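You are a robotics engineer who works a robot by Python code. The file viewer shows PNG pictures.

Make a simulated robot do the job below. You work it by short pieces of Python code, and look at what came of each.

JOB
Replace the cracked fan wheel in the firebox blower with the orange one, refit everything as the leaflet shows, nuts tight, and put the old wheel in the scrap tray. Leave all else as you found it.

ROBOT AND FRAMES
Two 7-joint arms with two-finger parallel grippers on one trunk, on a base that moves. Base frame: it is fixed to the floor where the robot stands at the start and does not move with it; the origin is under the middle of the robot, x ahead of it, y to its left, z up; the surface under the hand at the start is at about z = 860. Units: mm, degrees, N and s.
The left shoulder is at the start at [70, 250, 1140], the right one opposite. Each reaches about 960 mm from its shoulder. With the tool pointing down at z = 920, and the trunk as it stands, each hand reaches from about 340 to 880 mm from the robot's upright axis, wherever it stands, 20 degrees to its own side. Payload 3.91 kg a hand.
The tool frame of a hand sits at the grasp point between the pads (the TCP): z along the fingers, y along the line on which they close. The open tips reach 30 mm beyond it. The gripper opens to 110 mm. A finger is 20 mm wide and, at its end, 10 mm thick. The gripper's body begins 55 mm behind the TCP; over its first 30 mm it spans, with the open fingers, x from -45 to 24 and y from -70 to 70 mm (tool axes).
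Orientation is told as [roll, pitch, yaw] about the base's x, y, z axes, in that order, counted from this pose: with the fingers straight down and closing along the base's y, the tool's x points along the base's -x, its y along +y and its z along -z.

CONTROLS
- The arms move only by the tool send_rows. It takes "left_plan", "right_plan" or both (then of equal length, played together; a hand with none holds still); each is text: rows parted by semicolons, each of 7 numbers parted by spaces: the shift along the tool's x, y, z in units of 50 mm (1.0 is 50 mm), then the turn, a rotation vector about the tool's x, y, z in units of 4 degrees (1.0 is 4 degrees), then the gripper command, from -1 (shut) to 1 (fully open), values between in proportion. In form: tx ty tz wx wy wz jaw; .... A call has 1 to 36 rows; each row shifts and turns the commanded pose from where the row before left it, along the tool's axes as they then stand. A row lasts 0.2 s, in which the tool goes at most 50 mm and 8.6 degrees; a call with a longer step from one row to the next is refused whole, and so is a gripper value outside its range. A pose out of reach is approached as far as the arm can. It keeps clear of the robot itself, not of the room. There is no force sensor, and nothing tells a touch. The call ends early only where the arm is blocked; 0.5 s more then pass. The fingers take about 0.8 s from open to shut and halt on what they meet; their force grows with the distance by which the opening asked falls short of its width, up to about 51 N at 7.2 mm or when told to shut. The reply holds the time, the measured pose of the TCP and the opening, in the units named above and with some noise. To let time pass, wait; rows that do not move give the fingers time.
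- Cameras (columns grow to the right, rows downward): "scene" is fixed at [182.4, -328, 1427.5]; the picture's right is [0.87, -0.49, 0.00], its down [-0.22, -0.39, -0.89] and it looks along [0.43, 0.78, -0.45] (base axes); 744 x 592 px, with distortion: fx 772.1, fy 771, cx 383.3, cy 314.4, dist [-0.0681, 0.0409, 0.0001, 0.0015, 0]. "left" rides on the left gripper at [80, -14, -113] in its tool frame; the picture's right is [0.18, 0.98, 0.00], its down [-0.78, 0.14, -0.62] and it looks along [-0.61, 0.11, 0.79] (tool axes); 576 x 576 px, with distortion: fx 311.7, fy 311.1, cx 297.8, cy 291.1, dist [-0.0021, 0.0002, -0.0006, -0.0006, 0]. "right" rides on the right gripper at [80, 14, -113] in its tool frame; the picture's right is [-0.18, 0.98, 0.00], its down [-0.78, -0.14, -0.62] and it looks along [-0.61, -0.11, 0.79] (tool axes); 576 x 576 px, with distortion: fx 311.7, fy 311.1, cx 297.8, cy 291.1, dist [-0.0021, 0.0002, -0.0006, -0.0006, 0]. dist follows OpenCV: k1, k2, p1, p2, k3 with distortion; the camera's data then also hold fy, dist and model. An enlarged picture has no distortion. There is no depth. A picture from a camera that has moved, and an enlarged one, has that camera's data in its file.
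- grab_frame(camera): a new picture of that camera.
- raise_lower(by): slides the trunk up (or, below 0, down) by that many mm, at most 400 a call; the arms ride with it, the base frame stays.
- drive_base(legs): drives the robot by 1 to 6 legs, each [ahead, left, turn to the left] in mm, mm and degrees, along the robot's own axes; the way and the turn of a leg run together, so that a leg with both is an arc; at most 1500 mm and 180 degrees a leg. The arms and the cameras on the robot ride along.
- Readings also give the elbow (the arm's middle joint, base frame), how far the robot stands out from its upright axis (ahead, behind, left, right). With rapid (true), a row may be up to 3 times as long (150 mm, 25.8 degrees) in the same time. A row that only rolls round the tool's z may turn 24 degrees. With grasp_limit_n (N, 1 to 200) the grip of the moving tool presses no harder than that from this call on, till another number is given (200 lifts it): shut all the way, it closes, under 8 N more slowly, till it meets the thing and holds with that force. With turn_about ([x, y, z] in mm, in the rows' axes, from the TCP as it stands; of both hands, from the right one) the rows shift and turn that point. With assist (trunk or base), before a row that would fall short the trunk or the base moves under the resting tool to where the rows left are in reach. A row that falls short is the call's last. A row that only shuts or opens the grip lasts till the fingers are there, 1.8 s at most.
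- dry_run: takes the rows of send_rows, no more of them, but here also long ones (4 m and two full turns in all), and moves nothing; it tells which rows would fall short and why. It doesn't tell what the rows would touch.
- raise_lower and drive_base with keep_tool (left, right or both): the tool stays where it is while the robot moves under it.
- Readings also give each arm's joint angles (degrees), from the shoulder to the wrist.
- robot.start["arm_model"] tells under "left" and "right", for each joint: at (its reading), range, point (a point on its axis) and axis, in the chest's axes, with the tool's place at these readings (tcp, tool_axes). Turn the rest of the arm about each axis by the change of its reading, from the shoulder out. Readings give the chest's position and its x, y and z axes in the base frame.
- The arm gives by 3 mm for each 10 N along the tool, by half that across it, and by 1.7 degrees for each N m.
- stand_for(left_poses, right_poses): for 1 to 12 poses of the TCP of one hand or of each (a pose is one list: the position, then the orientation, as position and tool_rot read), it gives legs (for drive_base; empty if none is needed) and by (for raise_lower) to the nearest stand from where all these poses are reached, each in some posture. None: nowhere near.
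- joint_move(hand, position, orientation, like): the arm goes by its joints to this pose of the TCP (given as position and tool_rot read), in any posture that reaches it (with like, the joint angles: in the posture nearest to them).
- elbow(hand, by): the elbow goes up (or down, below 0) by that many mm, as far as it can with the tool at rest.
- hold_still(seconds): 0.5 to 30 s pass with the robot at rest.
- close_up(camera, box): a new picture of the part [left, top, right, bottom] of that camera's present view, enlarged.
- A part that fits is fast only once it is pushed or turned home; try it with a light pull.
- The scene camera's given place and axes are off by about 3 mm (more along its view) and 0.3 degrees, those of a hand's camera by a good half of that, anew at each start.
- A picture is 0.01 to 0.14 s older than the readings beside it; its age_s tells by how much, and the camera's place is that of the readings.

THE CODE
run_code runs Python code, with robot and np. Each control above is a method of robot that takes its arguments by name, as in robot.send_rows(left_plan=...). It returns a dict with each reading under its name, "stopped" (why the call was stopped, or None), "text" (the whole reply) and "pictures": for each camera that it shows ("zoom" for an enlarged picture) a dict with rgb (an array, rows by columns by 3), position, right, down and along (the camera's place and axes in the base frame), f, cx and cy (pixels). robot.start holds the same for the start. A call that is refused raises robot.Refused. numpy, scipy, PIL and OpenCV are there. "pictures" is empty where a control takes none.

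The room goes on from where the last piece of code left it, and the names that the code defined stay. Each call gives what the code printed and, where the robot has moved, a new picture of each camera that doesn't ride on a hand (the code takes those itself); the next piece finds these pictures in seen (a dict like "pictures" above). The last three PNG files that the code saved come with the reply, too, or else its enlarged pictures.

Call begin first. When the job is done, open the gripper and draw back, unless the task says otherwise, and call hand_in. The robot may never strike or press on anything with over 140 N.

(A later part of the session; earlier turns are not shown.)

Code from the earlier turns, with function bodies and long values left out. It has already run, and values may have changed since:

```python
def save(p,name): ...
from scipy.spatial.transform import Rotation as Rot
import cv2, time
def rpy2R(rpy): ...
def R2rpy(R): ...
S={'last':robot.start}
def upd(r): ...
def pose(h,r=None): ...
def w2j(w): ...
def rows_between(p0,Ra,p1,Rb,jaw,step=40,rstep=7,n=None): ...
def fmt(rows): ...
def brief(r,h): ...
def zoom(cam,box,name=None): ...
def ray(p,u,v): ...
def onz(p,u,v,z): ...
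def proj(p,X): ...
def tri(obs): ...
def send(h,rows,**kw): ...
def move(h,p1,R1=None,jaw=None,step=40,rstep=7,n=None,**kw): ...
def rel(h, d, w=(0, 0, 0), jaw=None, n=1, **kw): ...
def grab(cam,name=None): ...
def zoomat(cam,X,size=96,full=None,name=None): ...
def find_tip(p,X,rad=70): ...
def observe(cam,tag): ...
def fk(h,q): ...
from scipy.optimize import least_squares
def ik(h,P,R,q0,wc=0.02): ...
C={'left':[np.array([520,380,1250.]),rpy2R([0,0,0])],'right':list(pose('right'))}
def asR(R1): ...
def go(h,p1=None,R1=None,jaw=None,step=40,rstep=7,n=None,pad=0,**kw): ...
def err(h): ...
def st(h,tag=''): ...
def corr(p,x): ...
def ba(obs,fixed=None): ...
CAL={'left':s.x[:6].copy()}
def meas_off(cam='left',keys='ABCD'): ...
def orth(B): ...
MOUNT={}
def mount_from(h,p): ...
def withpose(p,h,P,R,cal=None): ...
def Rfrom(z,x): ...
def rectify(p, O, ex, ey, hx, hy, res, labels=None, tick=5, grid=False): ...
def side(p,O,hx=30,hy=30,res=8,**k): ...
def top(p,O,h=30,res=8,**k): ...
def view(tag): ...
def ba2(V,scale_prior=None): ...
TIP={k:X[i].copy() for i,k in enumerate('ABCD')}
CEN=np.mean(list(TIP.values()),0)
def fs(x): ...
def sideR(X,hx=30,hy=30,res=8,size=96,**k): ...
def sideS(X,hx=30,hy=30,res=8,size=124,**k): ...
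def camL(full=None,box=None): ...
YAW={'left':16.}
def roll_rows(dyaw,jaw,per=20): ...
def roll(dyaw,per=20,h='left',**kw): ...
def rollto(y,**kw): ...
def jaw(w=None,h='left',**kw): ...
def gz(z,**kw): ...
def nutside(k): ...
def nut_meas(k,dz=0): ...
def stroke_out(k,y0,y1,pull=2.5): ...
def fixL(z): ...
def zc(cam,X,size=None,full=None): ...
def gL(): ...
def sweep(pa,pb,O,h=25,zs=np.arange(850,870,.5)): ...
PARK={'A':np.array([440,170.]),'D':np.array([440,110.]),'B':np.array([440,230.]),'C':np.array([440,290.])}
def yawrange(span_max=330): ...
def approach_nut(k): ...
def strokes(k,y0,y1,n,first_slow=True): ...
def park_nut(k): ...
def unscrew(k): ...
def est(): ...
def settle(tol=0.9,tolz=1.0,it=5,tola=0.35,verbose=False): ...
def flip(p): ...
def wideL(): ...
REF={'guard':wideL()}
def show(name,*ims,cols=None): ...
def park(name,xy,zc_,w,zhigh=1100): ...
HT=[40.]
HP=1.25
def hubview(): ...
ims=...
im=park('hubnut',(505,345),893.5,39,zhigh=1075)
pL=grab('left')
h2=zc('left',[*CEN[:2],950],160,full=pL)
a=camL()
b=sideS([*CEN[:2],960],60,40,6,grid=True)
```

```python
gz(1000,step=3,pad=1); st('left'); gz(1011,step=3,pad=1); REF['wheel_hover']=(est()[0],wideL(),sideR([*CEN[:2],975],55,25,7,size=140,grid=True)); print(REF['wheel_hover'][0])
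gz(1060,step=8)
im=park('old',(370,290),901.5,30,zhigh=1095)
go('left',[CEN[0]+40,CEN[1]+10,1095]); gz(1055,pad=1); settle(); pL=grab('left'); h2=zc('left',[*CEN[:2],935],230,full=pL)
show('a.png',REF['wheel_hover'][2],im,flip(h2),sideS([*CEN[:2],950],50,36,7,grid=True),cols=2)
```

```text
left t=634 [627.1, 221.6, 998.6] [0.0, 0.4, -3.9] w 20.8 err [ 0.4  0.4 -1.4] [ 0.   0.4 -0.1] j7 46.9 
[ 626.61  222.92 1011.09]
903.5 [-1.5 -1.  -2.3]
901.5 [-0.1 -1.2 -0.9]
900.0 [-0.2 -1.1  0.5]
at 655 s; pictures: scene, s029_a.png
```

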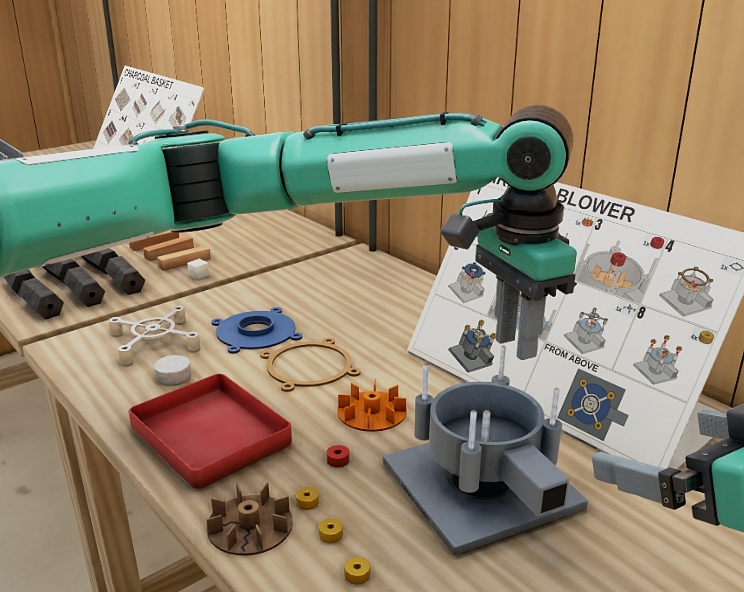

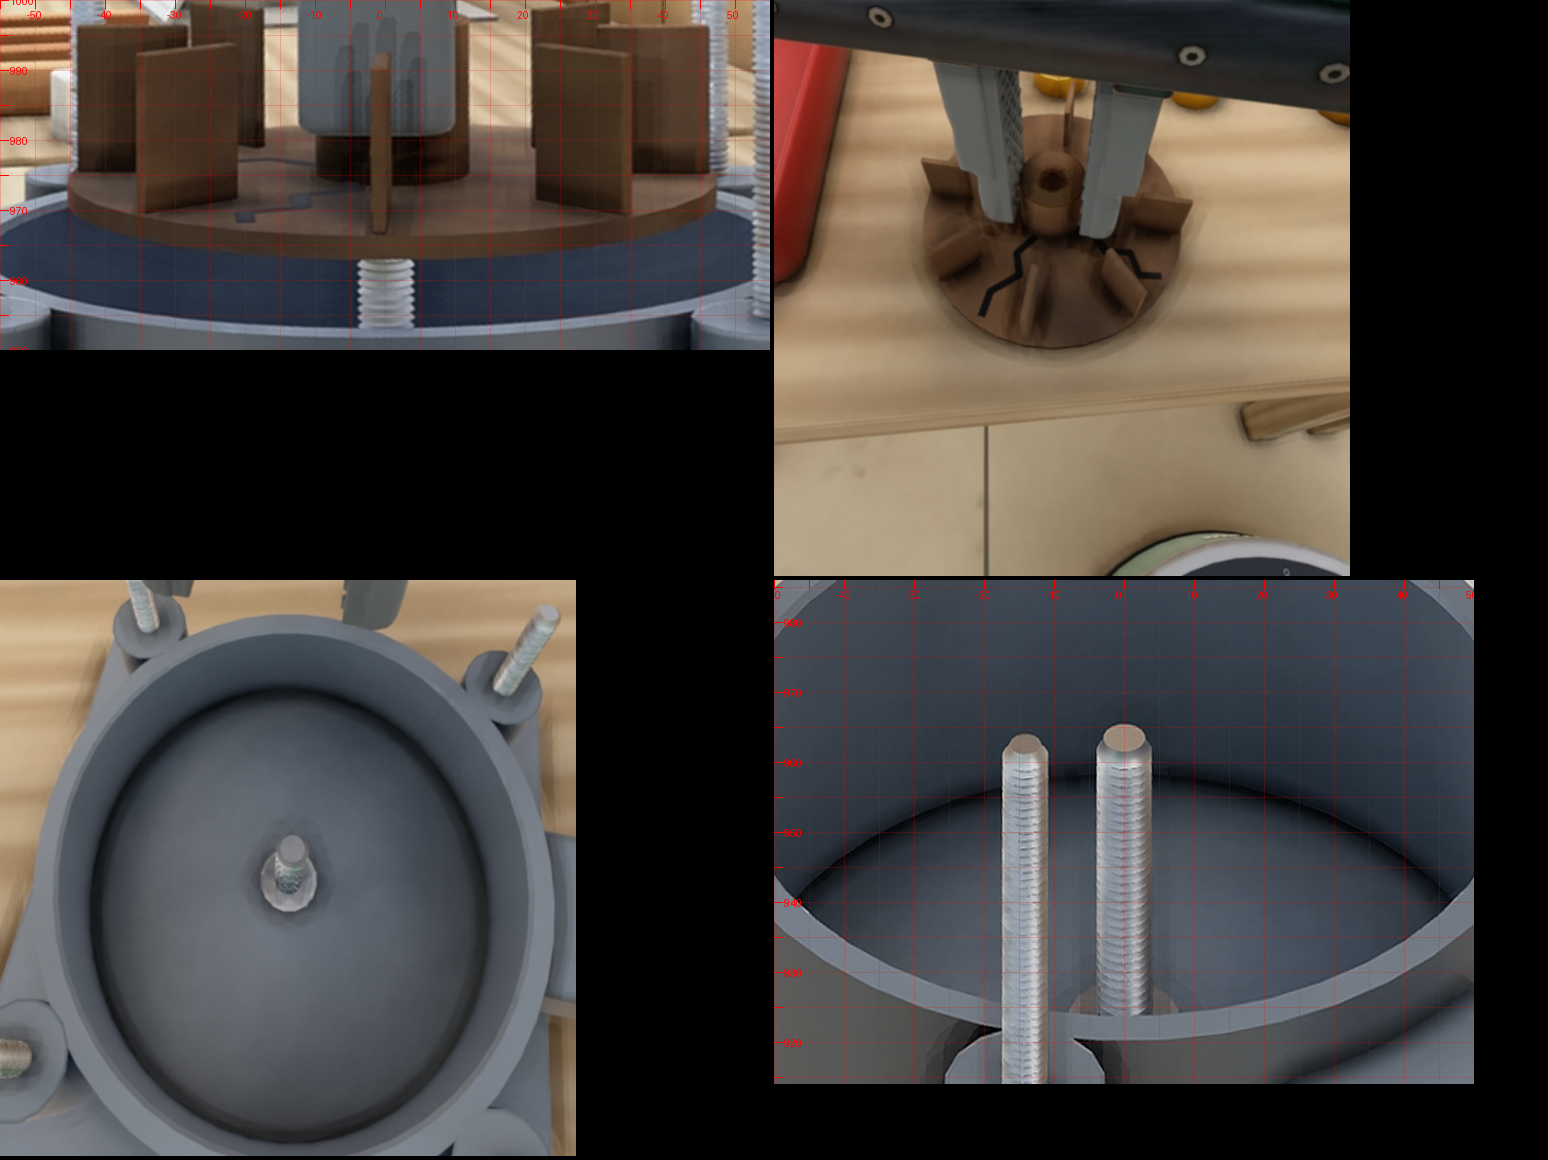

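```python
from scipy.ndimage import map_coordinates
def circ(p,c0,z,r,search=3.,res=12,arc=(0,360)):
    h=max(r if np.isscalar(r) else max(r),0)+search+2
    im=rectify(p,[c0[0],c0[1],z],[1,0,0],[0,1,0],h,h,res); f=cv2.GaussianBlur(im.astype('f4'),(0,0),1.5)
    n=im.shape[0]; ang=np.radians(np.linspace(arc[0],arc[1],60,endpoint=False)); ca,sa=np.cos(ang),np.sin(ang)
    def score(dx,dy):
        s=0
        for rr in np.atleast_1d(r):
            g=[]
            for q in (rr-0.22,rr+0.22):
                u=n/2-.5+(dx[...,None]+q*ca)*res; v=n/2-.5-(dy[...,None]+q*sa)*res
                g.append(np.stack([map_coordinates(f[...,c],[v,u],order=1,mode='nearest') for c in range(3)],-1))
            s=s+np.sqrt(np.linalg.norm(g[0]-g[1],axis=-1)).mean(-1)
        return s
    gx,gy=np.meshgrid(np.arange(-search,search+.01,0.2),np.arange(-search,search+.01,0.2)); s=score(gx,gy); i=np.unravel_index(s.argmax(),s.shape); b=np.array([gx[i],gy[i]])
    gx,gy=np.meshgrid(b[0]+np.arange(-.2,.21,0.05),b[1]+np.arange(-.2,.21,0.05)); s=score(gx,gy); i=np.unravel_index(s.argmax(),s.shape); b=np.array([gx[i],gy[i]])
    im=im.copy()
    for rr in np.atleast_1d(r):
        for a in ang[::2]: cv2.circle(im,(int(round(n/2-.5+(b[0]+rr*np.cos(a))*res)),int(round(n/2-.5-(b[1]+rr*np.sin(a))*res))),1,(0,255,0),-1)
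    return np.array(c0[:2])+b,cv2.resize(im,(300,300),interpolation=cv2.INTER_AREA)
def snap():
    # one consistent left-camera pose for a set of zooms
    full=grab('left'); q=fixL(full); Pm,Rm=pose('left'); t,B=MOUNT['left']
    Pt=q['position']-Rm@(t+B@CAL['left'][:3])
    return dict(full=full,cam={k:q[k] for k in ('position','right','down','along')},P=Pt,R=Rm)
def zs(s,X,size=96):
    z=dict(zoomat('left',X,size,s['full'])); z.update(s['cam']); return z
def studs(s,keys='AB',search=3):
    out=[];ims=[]
    for k in keys:
        c,im=circ(zs(s,TIP[k]),TIP[k],TIP[k][2],2.0,search); out.append(c-TIP[k][:2]); ims.append(im)
    return np.array(out),ims
s=snap(); o,ims=studs(s,'BCD'); print(o,s['P'])
c,im=circ(zs(s,[*CEN[:2],963.6]),CEN,963.6,3.0); print('shaft',c-CEN[:2]); ims.append(im)
gz(1080); go('left',[592.2,418,1080]); rollto(10); gz(935,step=30,pad=1); settle()
s=snap(); c,im=circ(zs(s,[592.2,418,885]),[592.2,418],885,[11.0,5.5]); print('hub',c,'tool',s['P']); ims.append(im)
show('a.png',*ims)
```

```text
[[-0.1   0.4 ]
 [ 2.85  2.75]
 [-0.45  0.85]] [ 666.37  231.78 1055.76]
shaft [-0.25  0.75]
hub [590.7  416.95] tool [591.59 417.2  934.92]
at 660 s; pictures: scene, s030_a.png
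```

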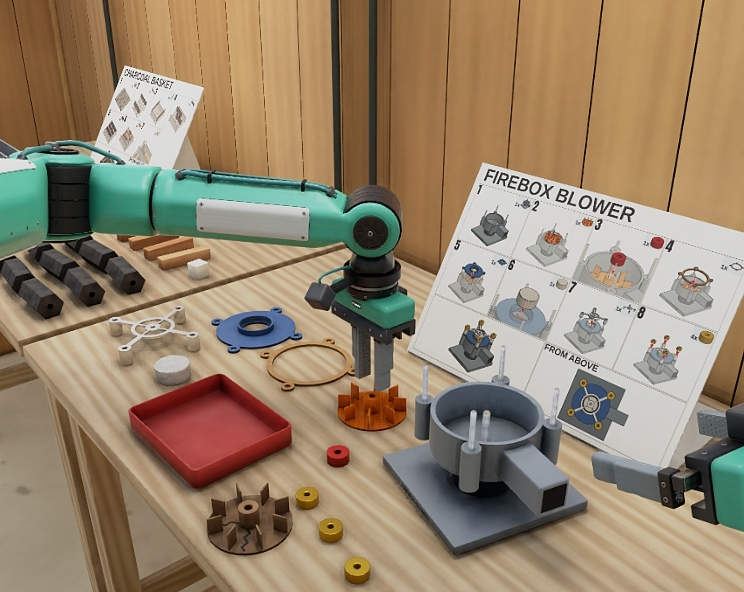

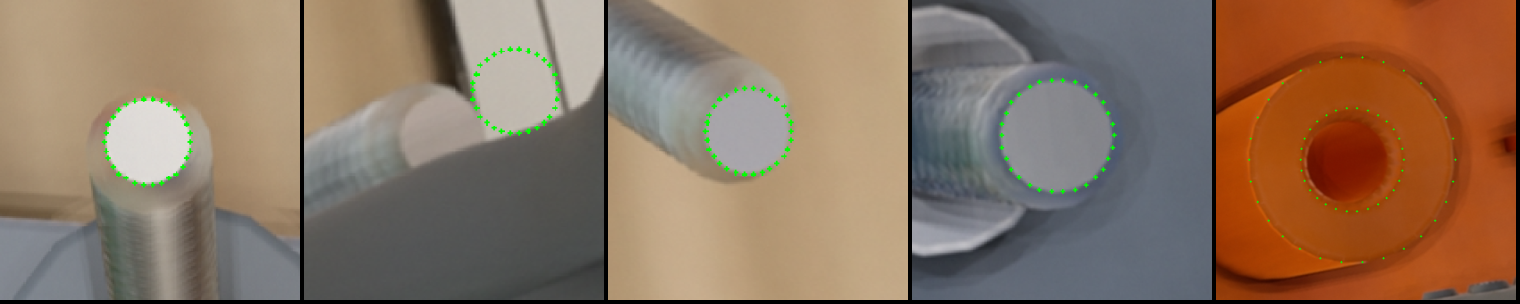

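```python
def nudge(d,pad=1): return go('left',C['left'][0]+np.array(d,float),pad=pad)
nudge([-0.7,-0.2,0]); gz(901,step=5,pad=1); print(est()[0]); a=camL()
jaw(grasp_limit_n=35); st('left'); Pg=est()[0]; b=camL()
gz(930,step=6,pad=1)
s=snap(); zt=s['P'][2]-(Pg[2]-884.6); c,im=circ(zs(s,[*s['P'][:2],zt]),s['P'],zt,[11.0,5.5]); WOFF=s['R'].T@(np.r_[c,zt]-s['P']); print('hub in tool',WOFF)
show('a.png',a,b,im,sideS([592,418,905],55,35,5,grid=True),cols=2)
```

```text
[592.06 418.04 900.27]
 left t=663 [593.8, 419.4, 901.4] [0.2, -0.2, 9.8] w 20.6 err [2.3 1.6 0.4] [ 0.2 -0.2 -0.2] j7 40.7 
hub in tool [ 0.23  0.   16.82]
at 665 s; pictures: scene, s031_a.png
```

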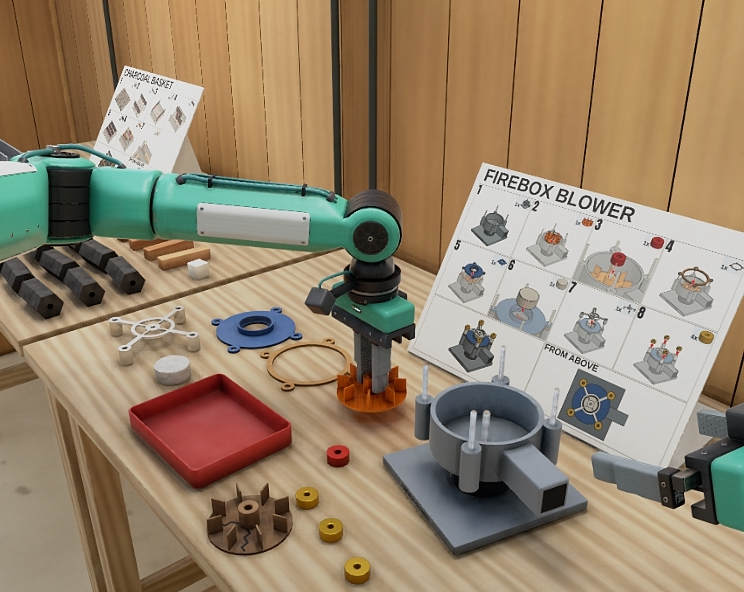

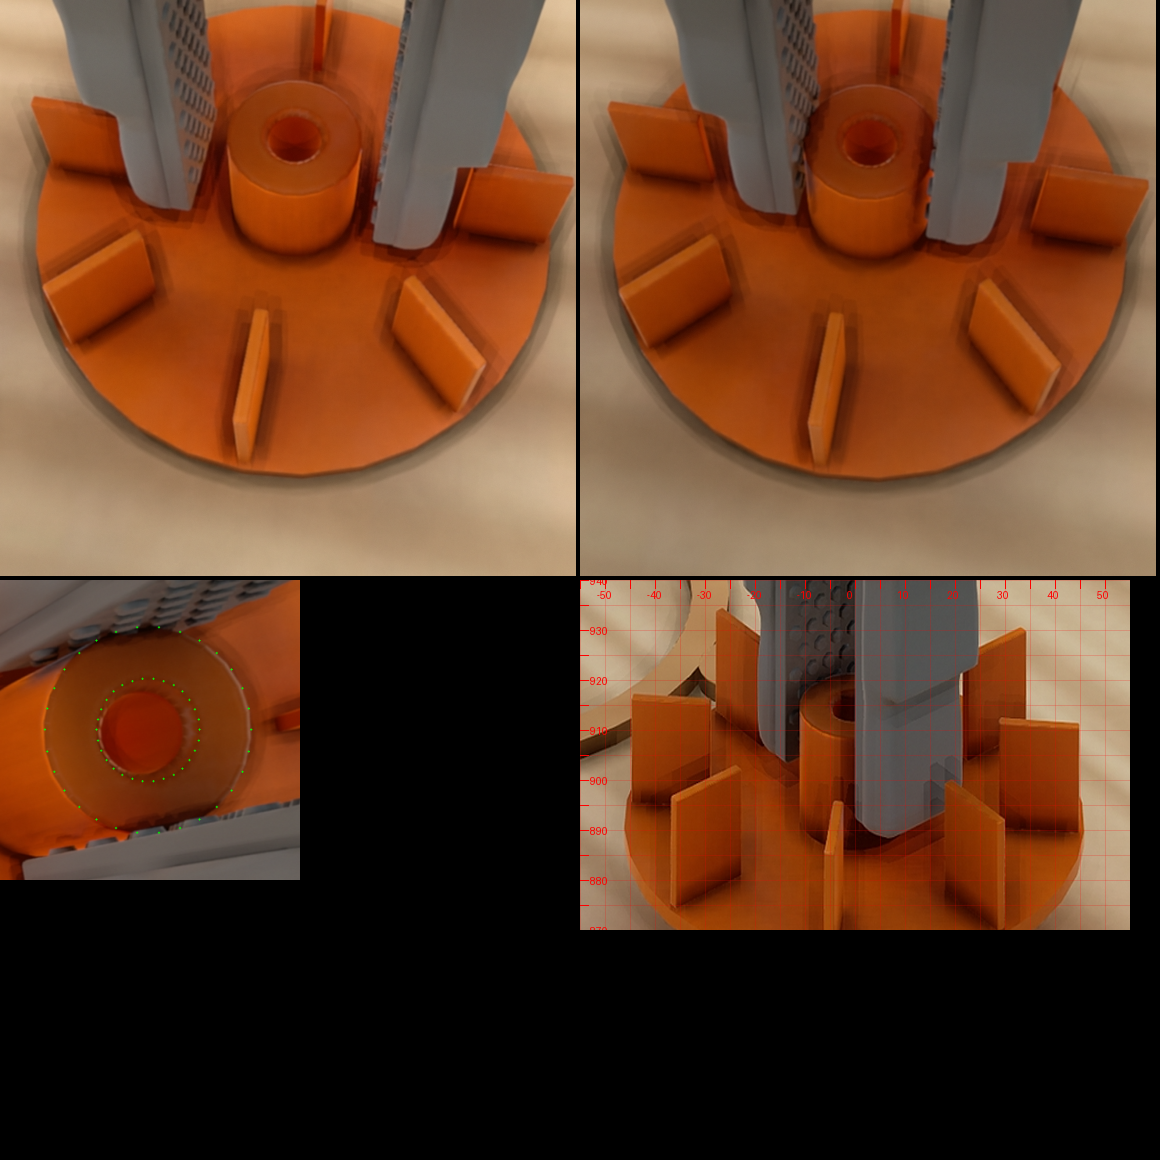

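```python
def loc(keys='AB',search=3,s=None):
    s=s or snap(); o,ims=studs(s,keys,search); cam=s['cam']['position']
    D=[np.r_[TIP[k][:2]+o[i],TIP[k][2]]-cam for i,k in enumerate(keys)]
    def f(x):
        Rz=Rot.from_euler('z',x[3],degrees=True).as_matrix(); c=cam+x[:3]; res=[]
        for d,k in zip(D,keys):
            d=Rz@d; res+=list(((c+d*(TIP[k][2]-c[2])/d[2])-TIP[k])[:2]/0.1)
        return np.r_[res,x[:3]/1.0,x[3]/0.3]
    x=least_squares(f,np.zeros(4)).x; Rz=Rot.from_euler('z',x[3],degrees=True).as_matrix()
    s=dict(s); s['P']=cam+x[:3]+Rz@(s['P']-cam); s['R']=Rz@s['R']
    s['cam']=dict(position=cam+x[:3],**{k:Rz@s['cam'][k] for k in ('right','down','along')}); s['x']=x; s['ims']=ims
    return s
gz(1090,step=25); rollto(-3.8); go('left',[*CEN[:2],1090],step=25); gz(1060,step=15,pad=1); settle(); gz(1012,step=8,pad=1)
for i in range(4):
    s=loc(); hub=s['P']+s['R']@(WOFF+[0,0,24.6]); e=hub[:2]-CEN[:2]; print('corr',s['x'].round(2),'hub bottom',hub.round(2),'e',e.round(2),R2rpy(s['R']).round(2))
    if np.hypot(*e)<0.5: break
    nudge([*(-e*0.8),0])
show('a.png',REF['wheel_hover'][2],sideR([*CEN[:2],975],55,25,7,size=140,grid=True),flip(REF['wheel_hover'][1]),flip(wideL()),*s['ims'],cols=2)
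```

```text
corr [-0.11 -0.14  0.5   0.12] hub bottom [627.17 221.62 971.52] e [0.51 0.38] [-0.2  -0.3  -3.68]
corr [-0.12 -0.12  0.56  0.12] hub bottom [627.1  221.59 971.63] e [0.45 0.35] [-0.2  -0.3  -3.68]
corr [0.61 0.64 0.28 0.09] hub bottom [625.99 221.75 971.55] e [-0.66  0.51] [-0.2  -0.3  -3.71]
corr [0.1  0.47 1.14 0.12] hub bottom [626.6  221.13 971.19] e [-0.05 -0.11] [-0.2  -0.2  -3.68]
at 674 s; pictures: scene, s032_a.png
```

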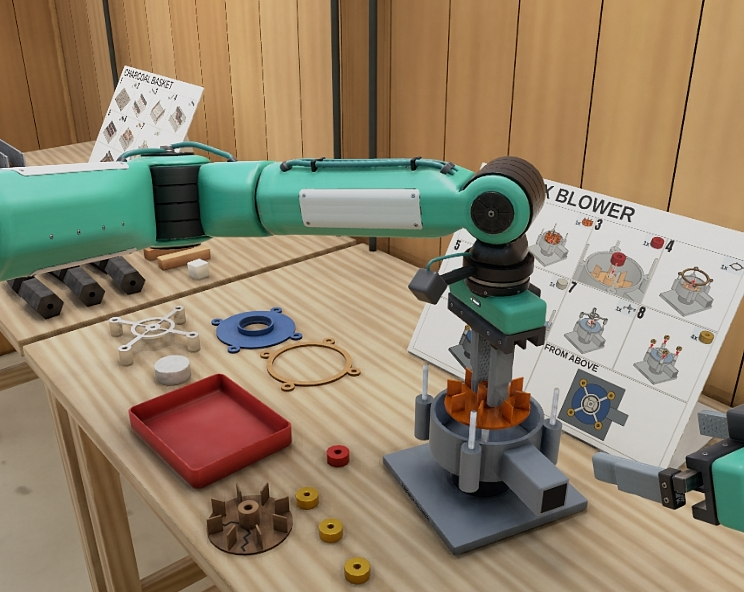

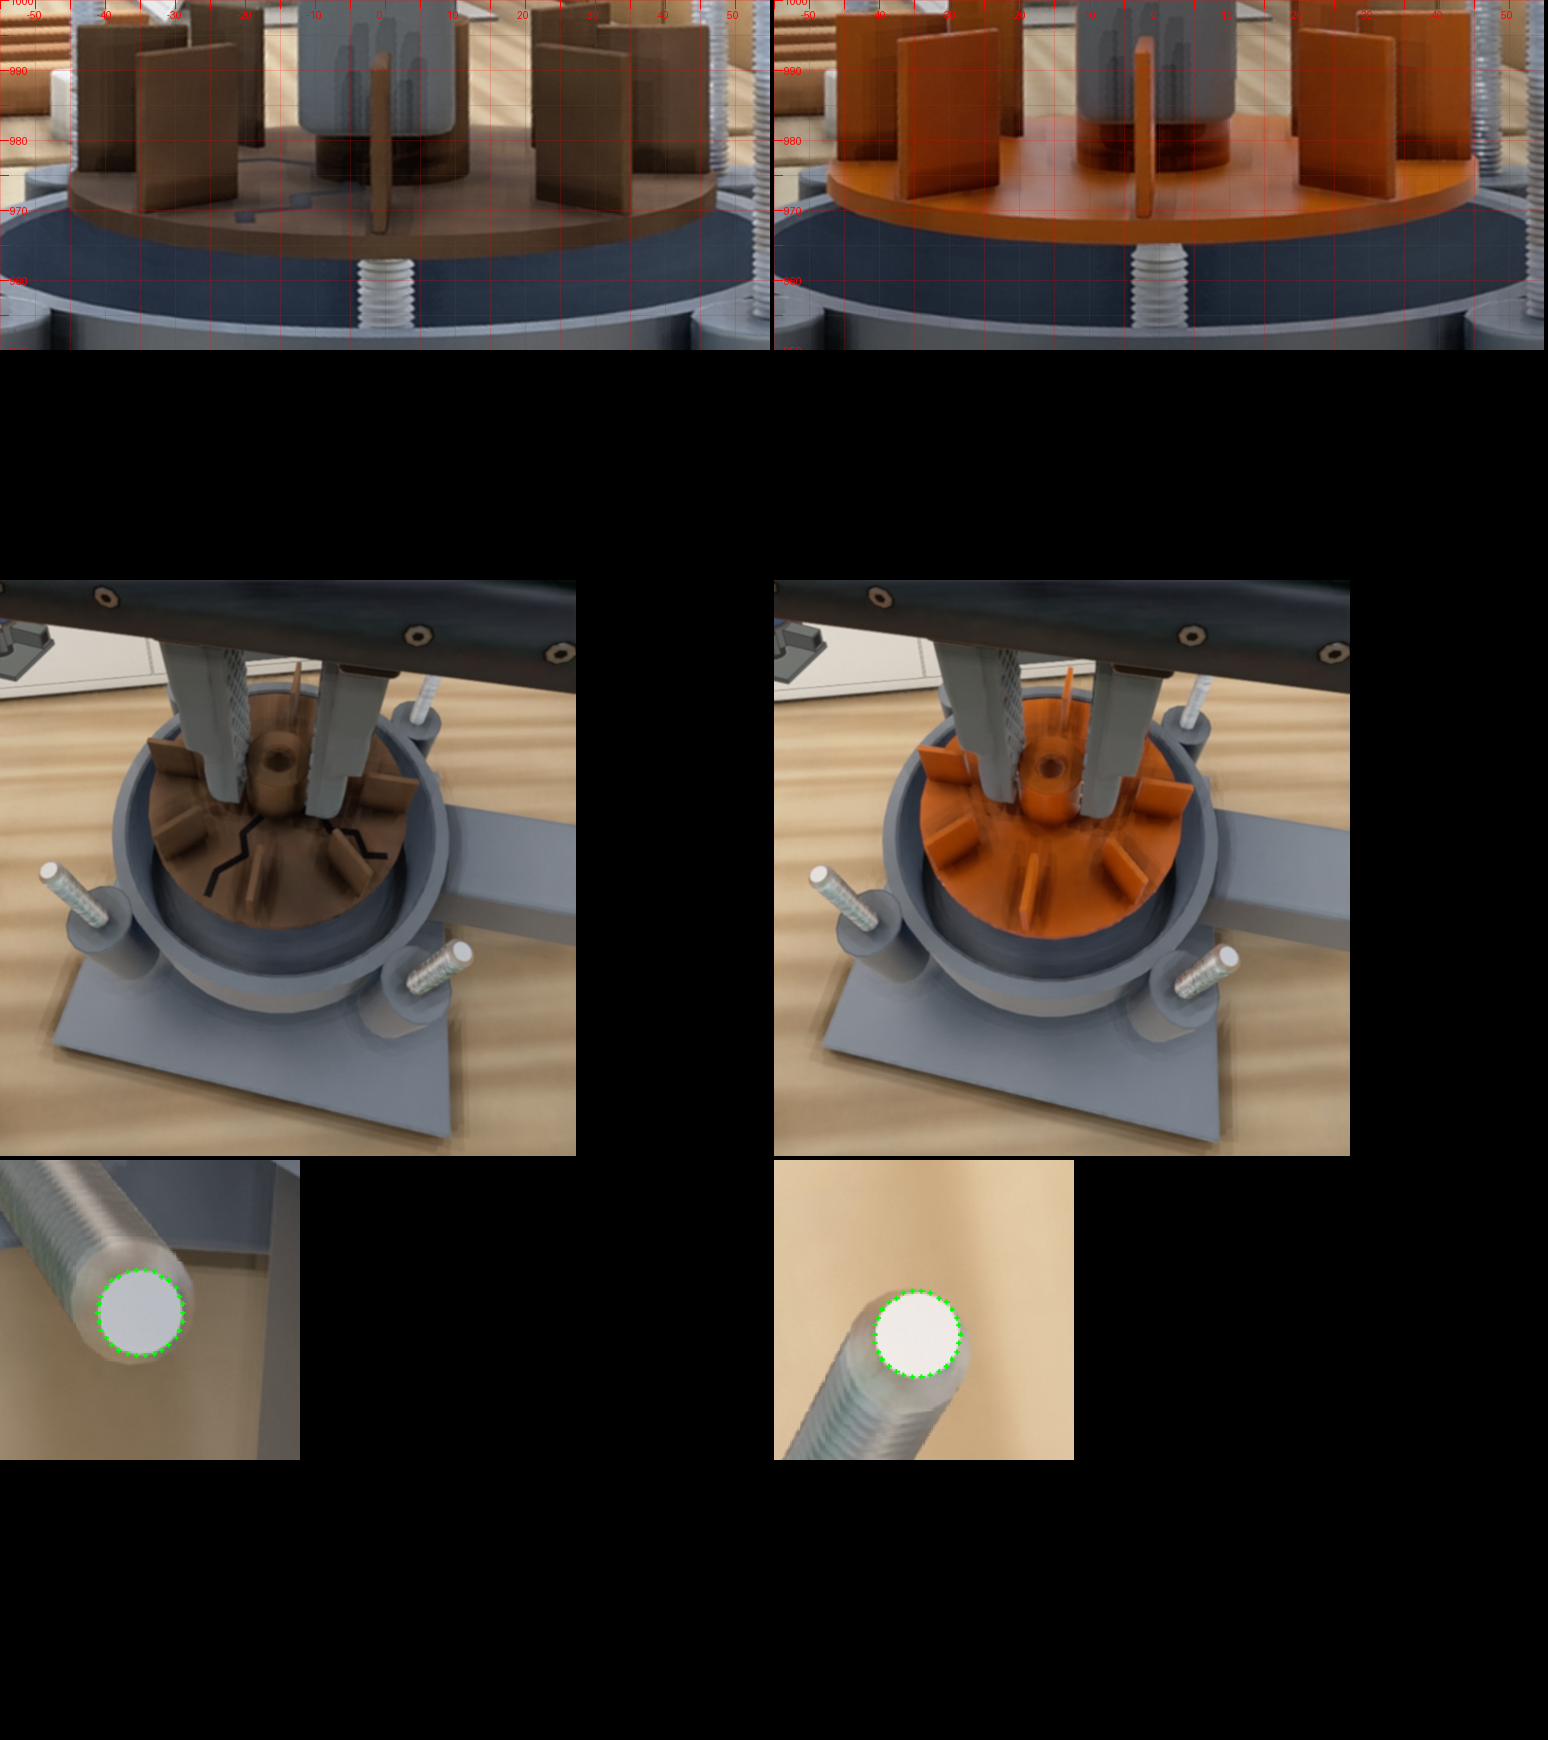

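```python
def descend(zs_,step=2,lim=2.8,useloc=True,keys='AB'):
    for z in zs_:
        gz(z,step=step,pad=1)
        P=loc(keys)['P'] if useloc else est()[0]
        e=P-C['left'][0]; print(z,P.round(1),'e',e.round(1))
        if e[2]>lim: print('held up'); return False
    return True
nudge([0.7,0,0])
ok=descend([1007,1003,1000,995,985])
if ok: descend([975,968,965.5,963.5],useloc=False)
show('a.png',REF['wheel'][2],camL(),sideS([*CEN[:2],955],60,40,6,grid=True),cols=2)
```

```text
1007 [ 627.9  222.1 1008. ] e [0.8 1.8 1. ]
1003 [ 628.2  221.3 1003.8] e [1.1 1.1 0.8]
1000 [ 628.1  221.3 1001.3] e [1.  1.1 1.3]
995 [628.  222.  996.4] e [0.9 1.8 1.4]
985 [628.1 221.8 986.1] e [1.  1.6 1.1]
975 [627.8 221.4 975.5] e [0.7 1.1 0.5]
968 [628.  221.1 967.8] e [ 0.9  0.9 -0.2]
965.5 [627.3 221.9 965.7] e [0.2 1.6 0.2]
963.5 [627.8 222.3 964.3] e [0.7 2.1 0.8]
at 684 s; pictures: scene, s033_a.png
```

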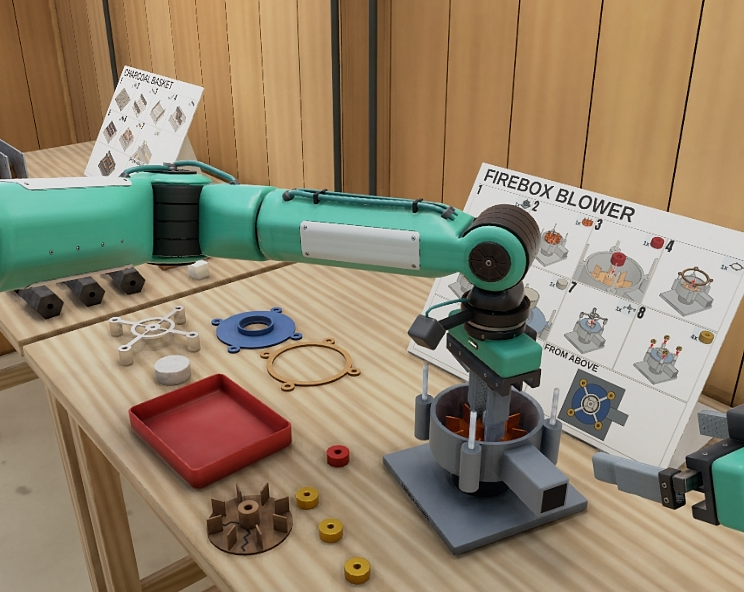

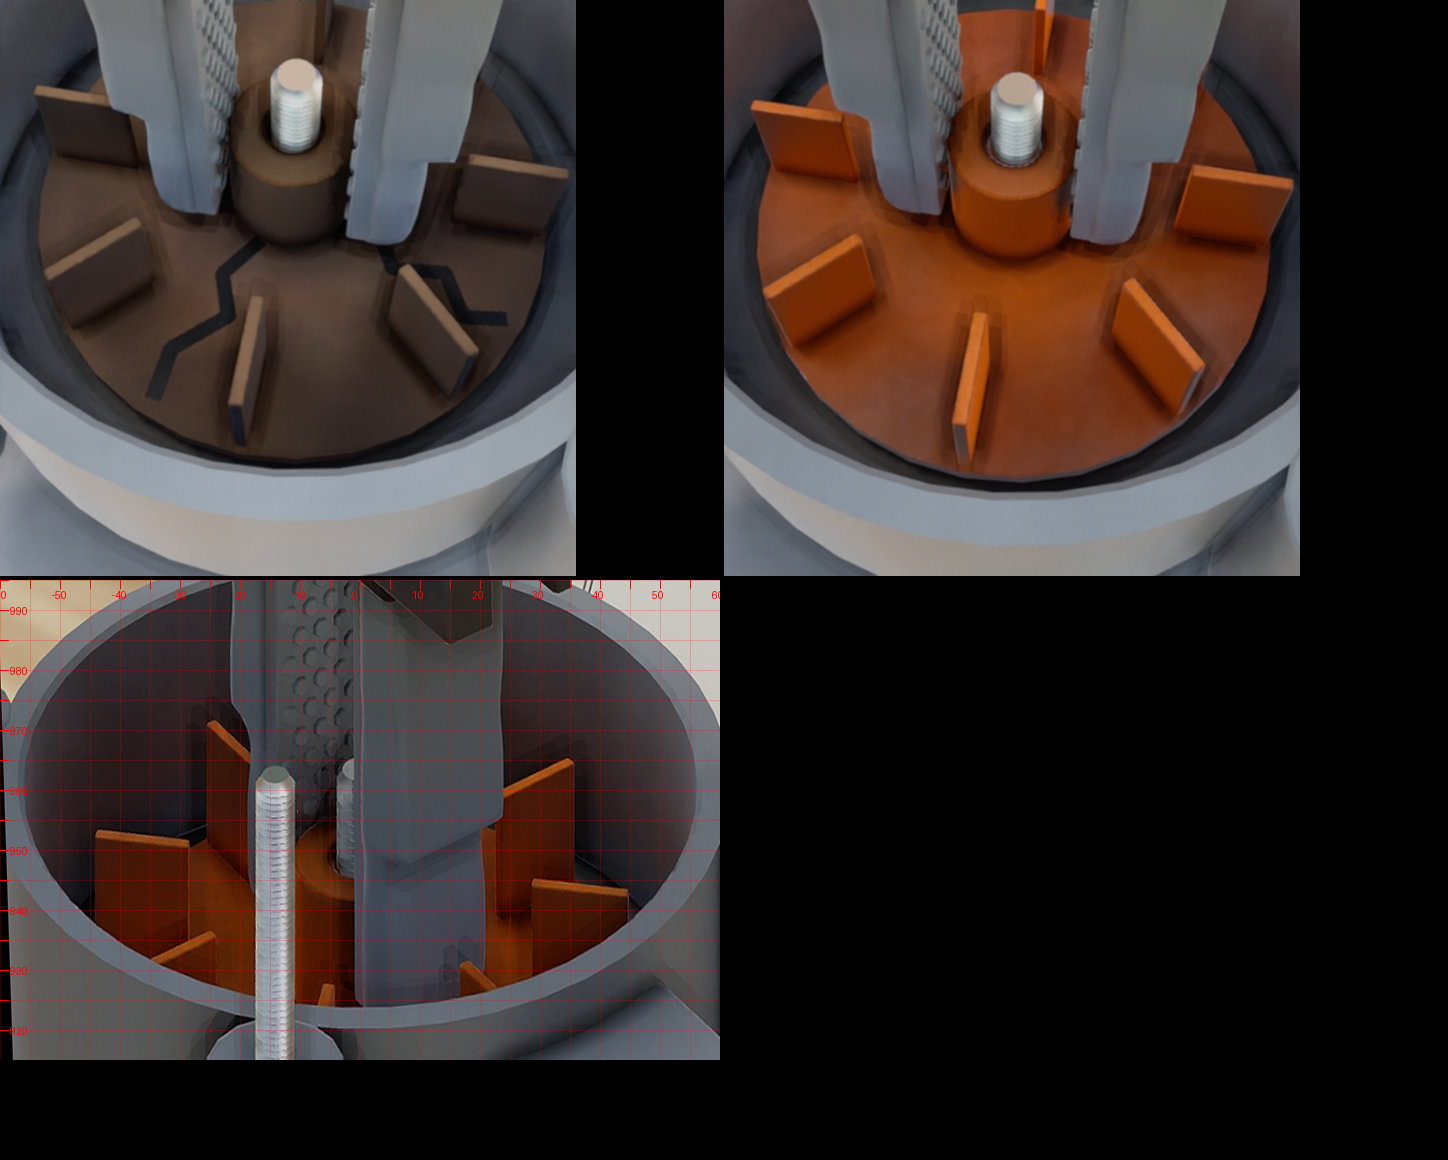

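```python
nudge([-0.5,-0.5,0]); gz(961,pad=2); print(est()[0]); gz(963.5,pad=1)
jaw(30); gz(1010,step=8,pad=1); settle()
pL=grab('left'); h3=zc('left',[*CEN[:2],950],160,full=pL)
show('a.png',flip(h3),sideS([*CEN[:2],955],50,36,7,grid=True),sideR([*CEN[:2],966],30,20,10,grid=True),cols=2)
```

```text
[627.88 221.57 963.35]
at 690 s; pictures: scene, s034_a.png
```

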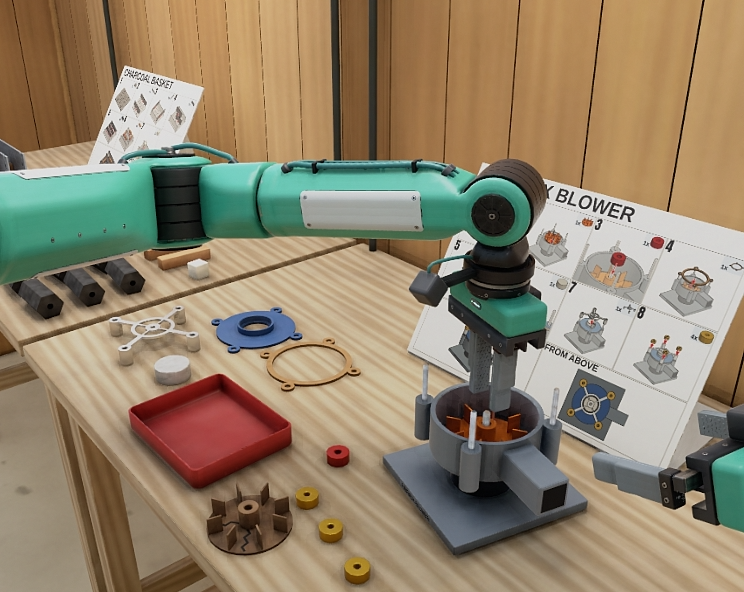

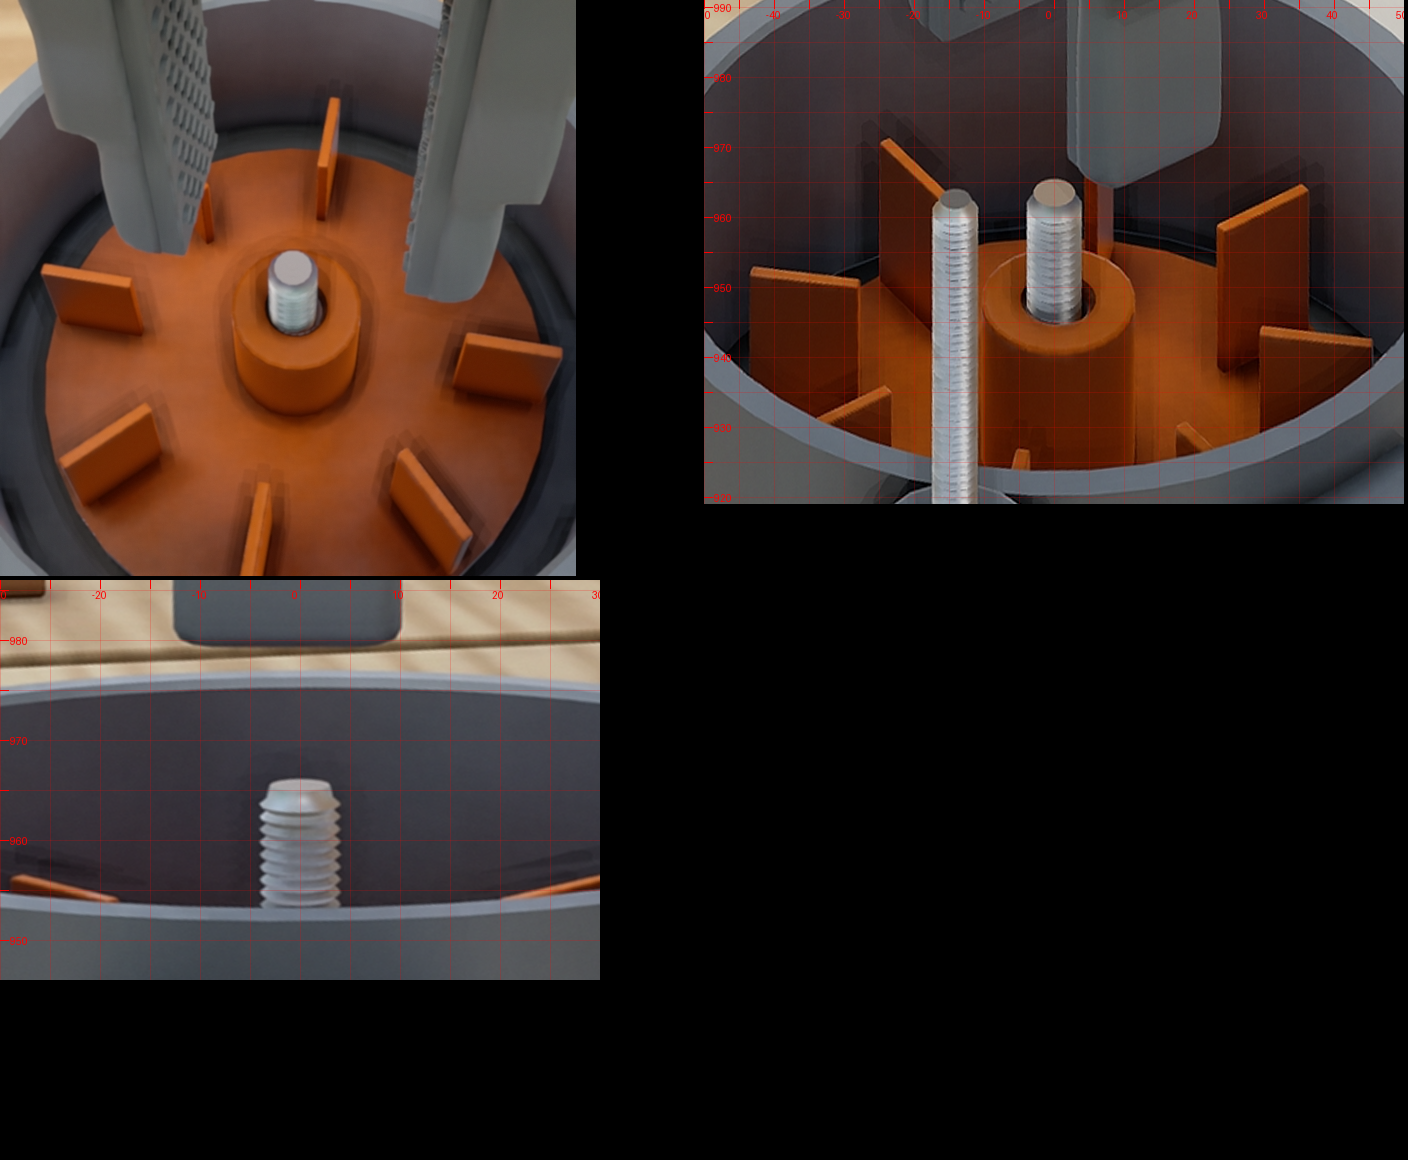

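```python
def pick_nut(name,yaw,ztop,rout,rin,zgrip=893.0,w=39,zhigh=1075):
    gz(zhigh,step=25); go('left',[*PARK[name],zhigh],jaw=w2j(w),grasp_limit_n=200); rollto(yaw,per=24); gz(920,step=30,pad=1); settle(tol=1.2,tolz=1.2)
    for i in range(2):
        s=snap(); c,im=circ(zs(s,[*PARK[name],ztop]),PARK[name],ztop,[rout,rin],search=4.5); e=c-s['P'][:2]; print(' nut',c.round(1),'e',e.round(2))
        if np.hypot(*e)<0.6: break
        nudge([*e,0])
    gz(zgrip+4,step=8); gz(zgrip,step=4,pad=1); jaw(); Pg=est()[0]; st('left','grip')
    gz(925,step=8,pad=1)
    s=snap(); zt=s['P'][2]-(Pg[2]-ztop); c,im2=circ(zs(s,[*s['P'][:2],zt]),s['P'],zt,[rout,rin]); off=s['R'].T@(np.r_[c,zt]-s['P']); print(' in tool',off)
    ims=[im,im2,camL()]
    gz(zhigh,step=25)
    return off,ims
off,ims=pick_nut('hubnut',41.2,874,13.6,5.3)
go('left',[*CEN[:2],1075]); rollto(101.2); gz(1020,step=15,pad=1); settle(); gz(1003,step=8,pad=1)
s=snap(); c,im=circ(zs(s,[*CEN[:2],963.6]),CEN,963.6,3.0); print('shaft',c,'tool',s['P'])
show('a.png',*ims,REF['hubnut'],im,camL(),sideR([*CEN[:2],970],25,20,10,grid=True),cols=3)
```

```text
nut [505.2 344.8] e [-0.16 -0.43]
grip left t=698 [505.2, 346.9, 892.3] [0.1, -0.1, 41.2] w 26.0 err [ 0.2  1.9 -0.7] [ 0.1 -0.   0. ] j7 88.4 
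 in tool [ 1.57 -0.28 18.23]
shaft [629.15 221.34] tool [ 628.24  223.2  1003.26]
at 706 s; pictures: scene, s035_a.png
```

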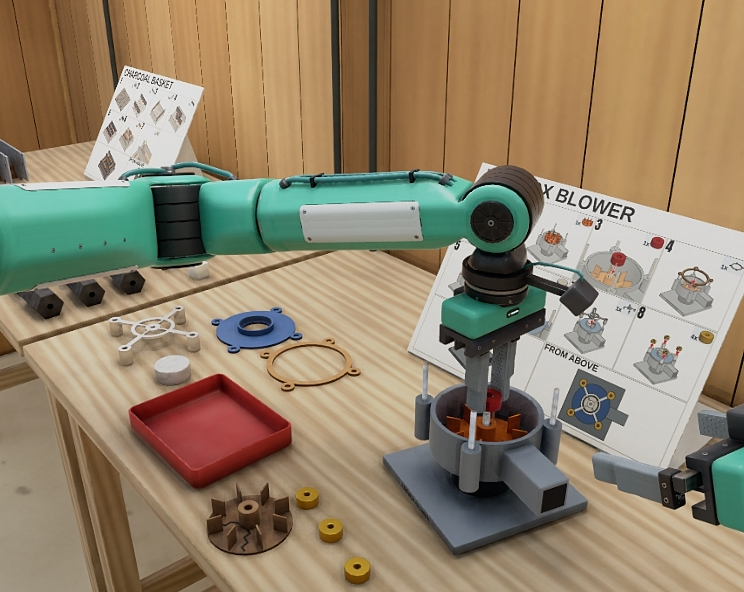

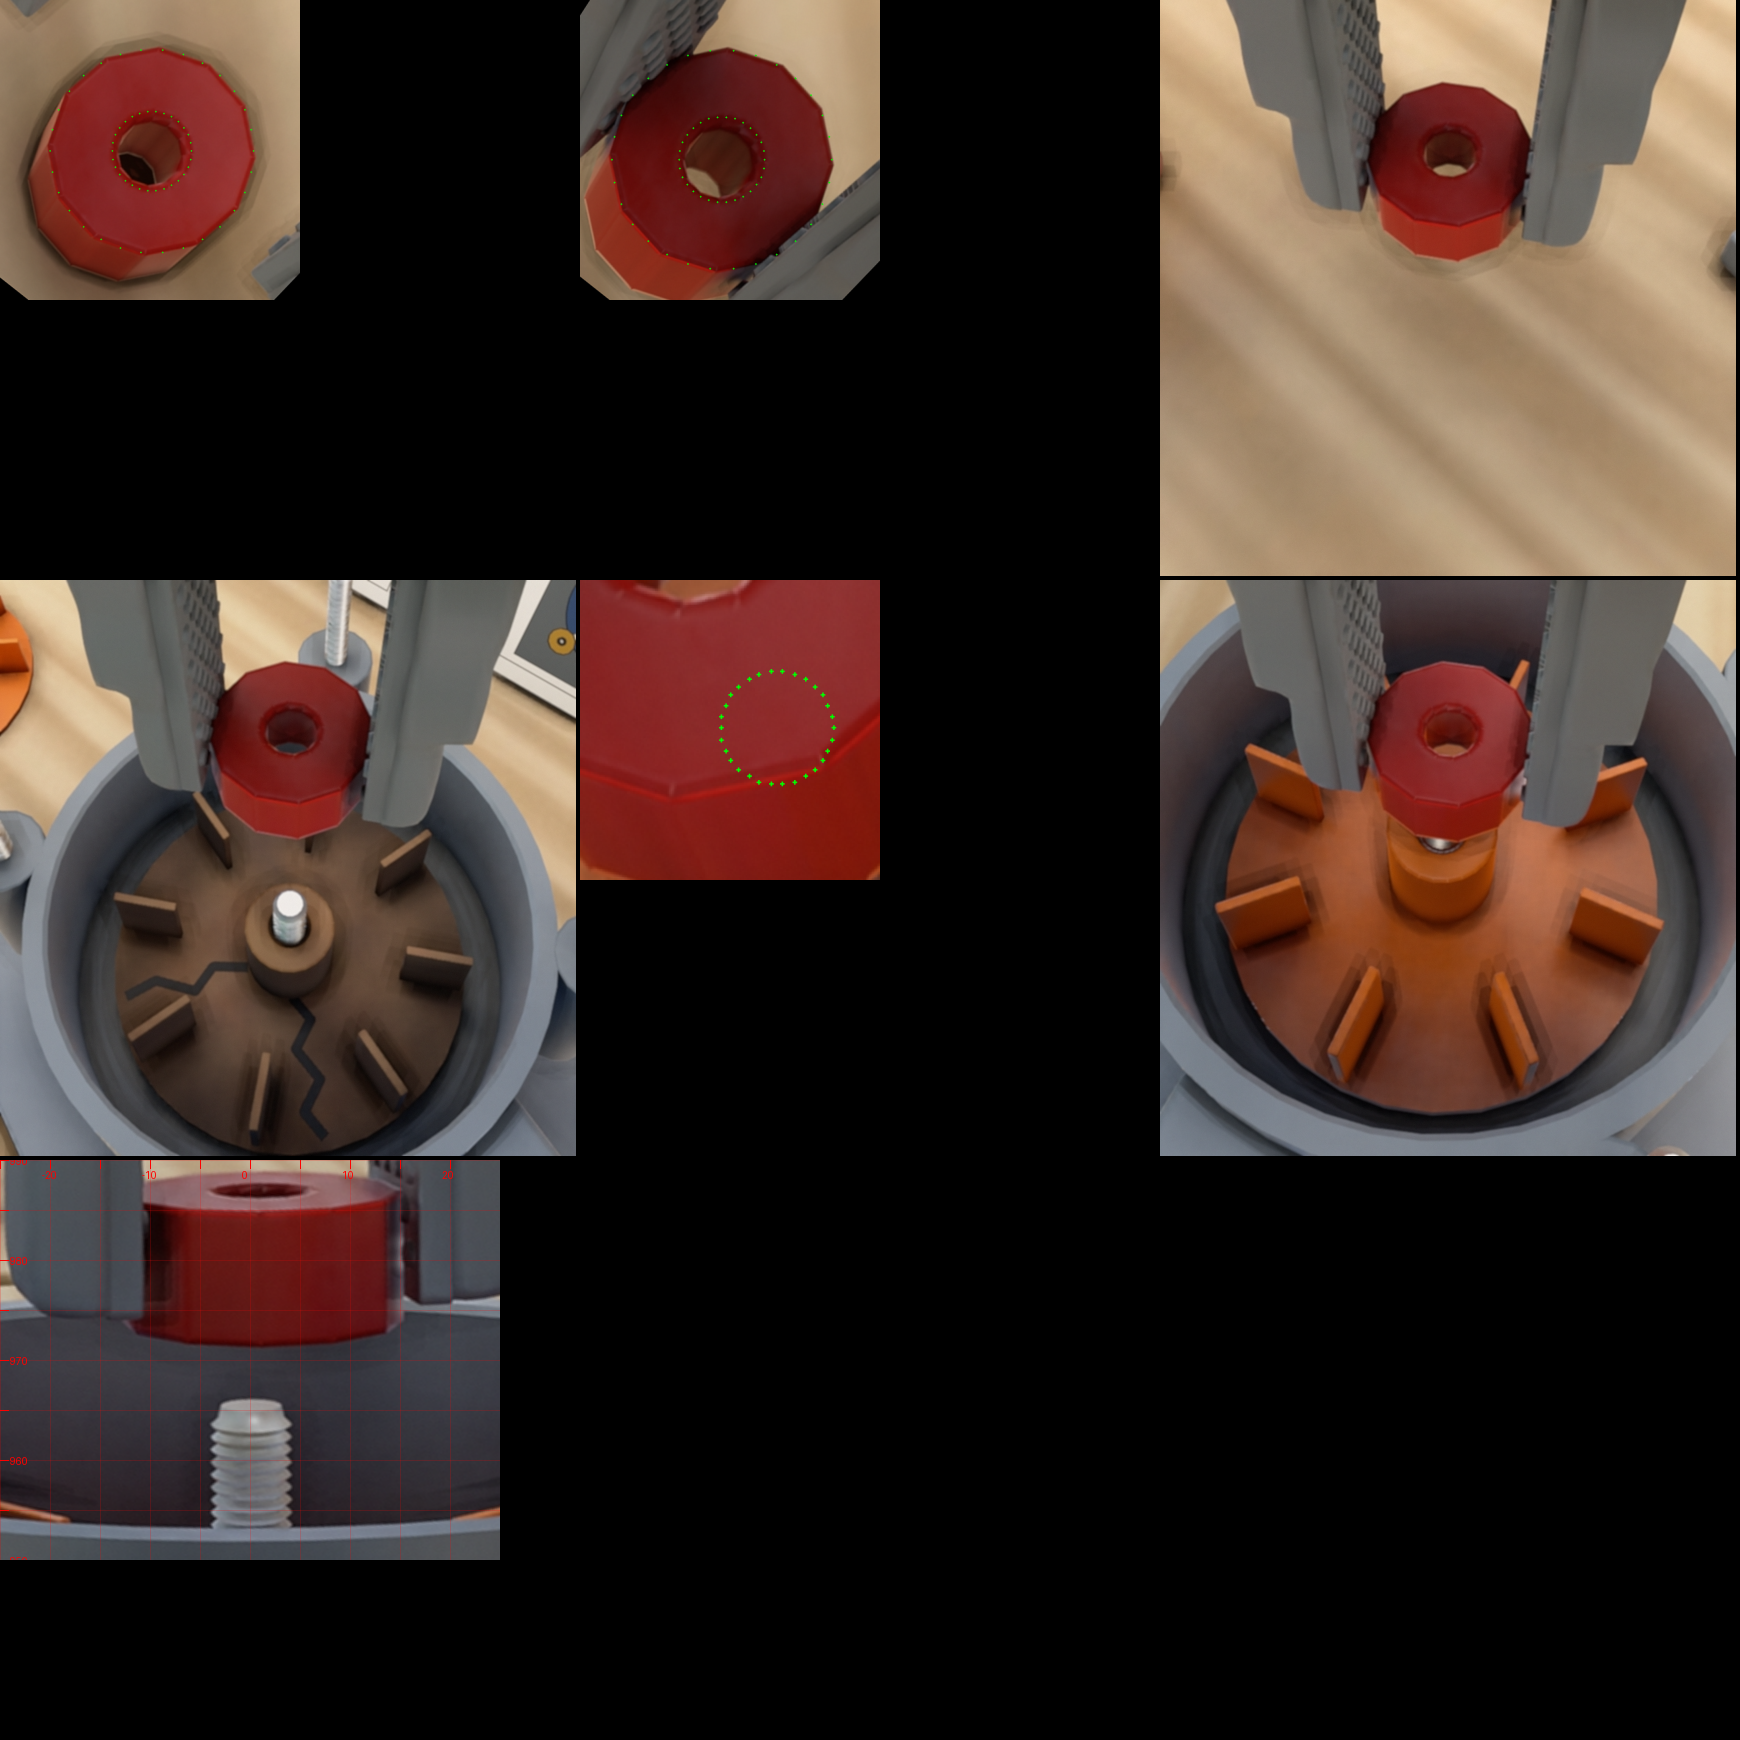

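```python
def align(off,target,keys,tol=0.5,it=5):
    for i in range(it):
        s=loc(keys); X=s['P']+s['R']@off; e=X[:2]-np.array(target[:2]); print(' corr',s['x'].round(2),'X',X.round(2),'e',e.round(2),R2rpy(s['R']).round(2))
        if np.hypot(*e)<tol: break
        nudge([*(-e*0.8),0])
    return s
s=align(off+[-0.3,0,14],CEN,'AD')
a=sideR([*CEN[:2],970],25,20,10,grid=True)
ok=descend([997,994,991,988,986,984],keys='AD',lim=2.5)
show('a.png',*s['ims'],a,sideR([*CEN[:2],970],25,20,10,grid=True),camL(),cols=3)
```

```text
corr [-0.76 -0.54  0.31  0.09] X [627.99 221.38 971.34] e [1.34 0.14] [ -0.2    0.1  101.19]
 corr [-0.15 -0.72  0.57  0.16] X [625.57 221.02 971.47] e [-1.09 -0.22] [ -0.3    0.2  101.16]
 corr [-0.81 -0.93 -0.28  0.1 ] X [626.69 221.54 971.4 ] e [0.03 0.3 ] [ -0.2   0.1 101.2]
997 [626.8 221.6 997. ] e [0.3 0.3 0. ]
994 [626.3 221.2 994.2] e [-0.1 -0.1  0.2]
991 [626.1 221.3 993.8] e [-0.3 -0.   2.8]
held up
at 710 s; pictures: scene, s036_a.png
```

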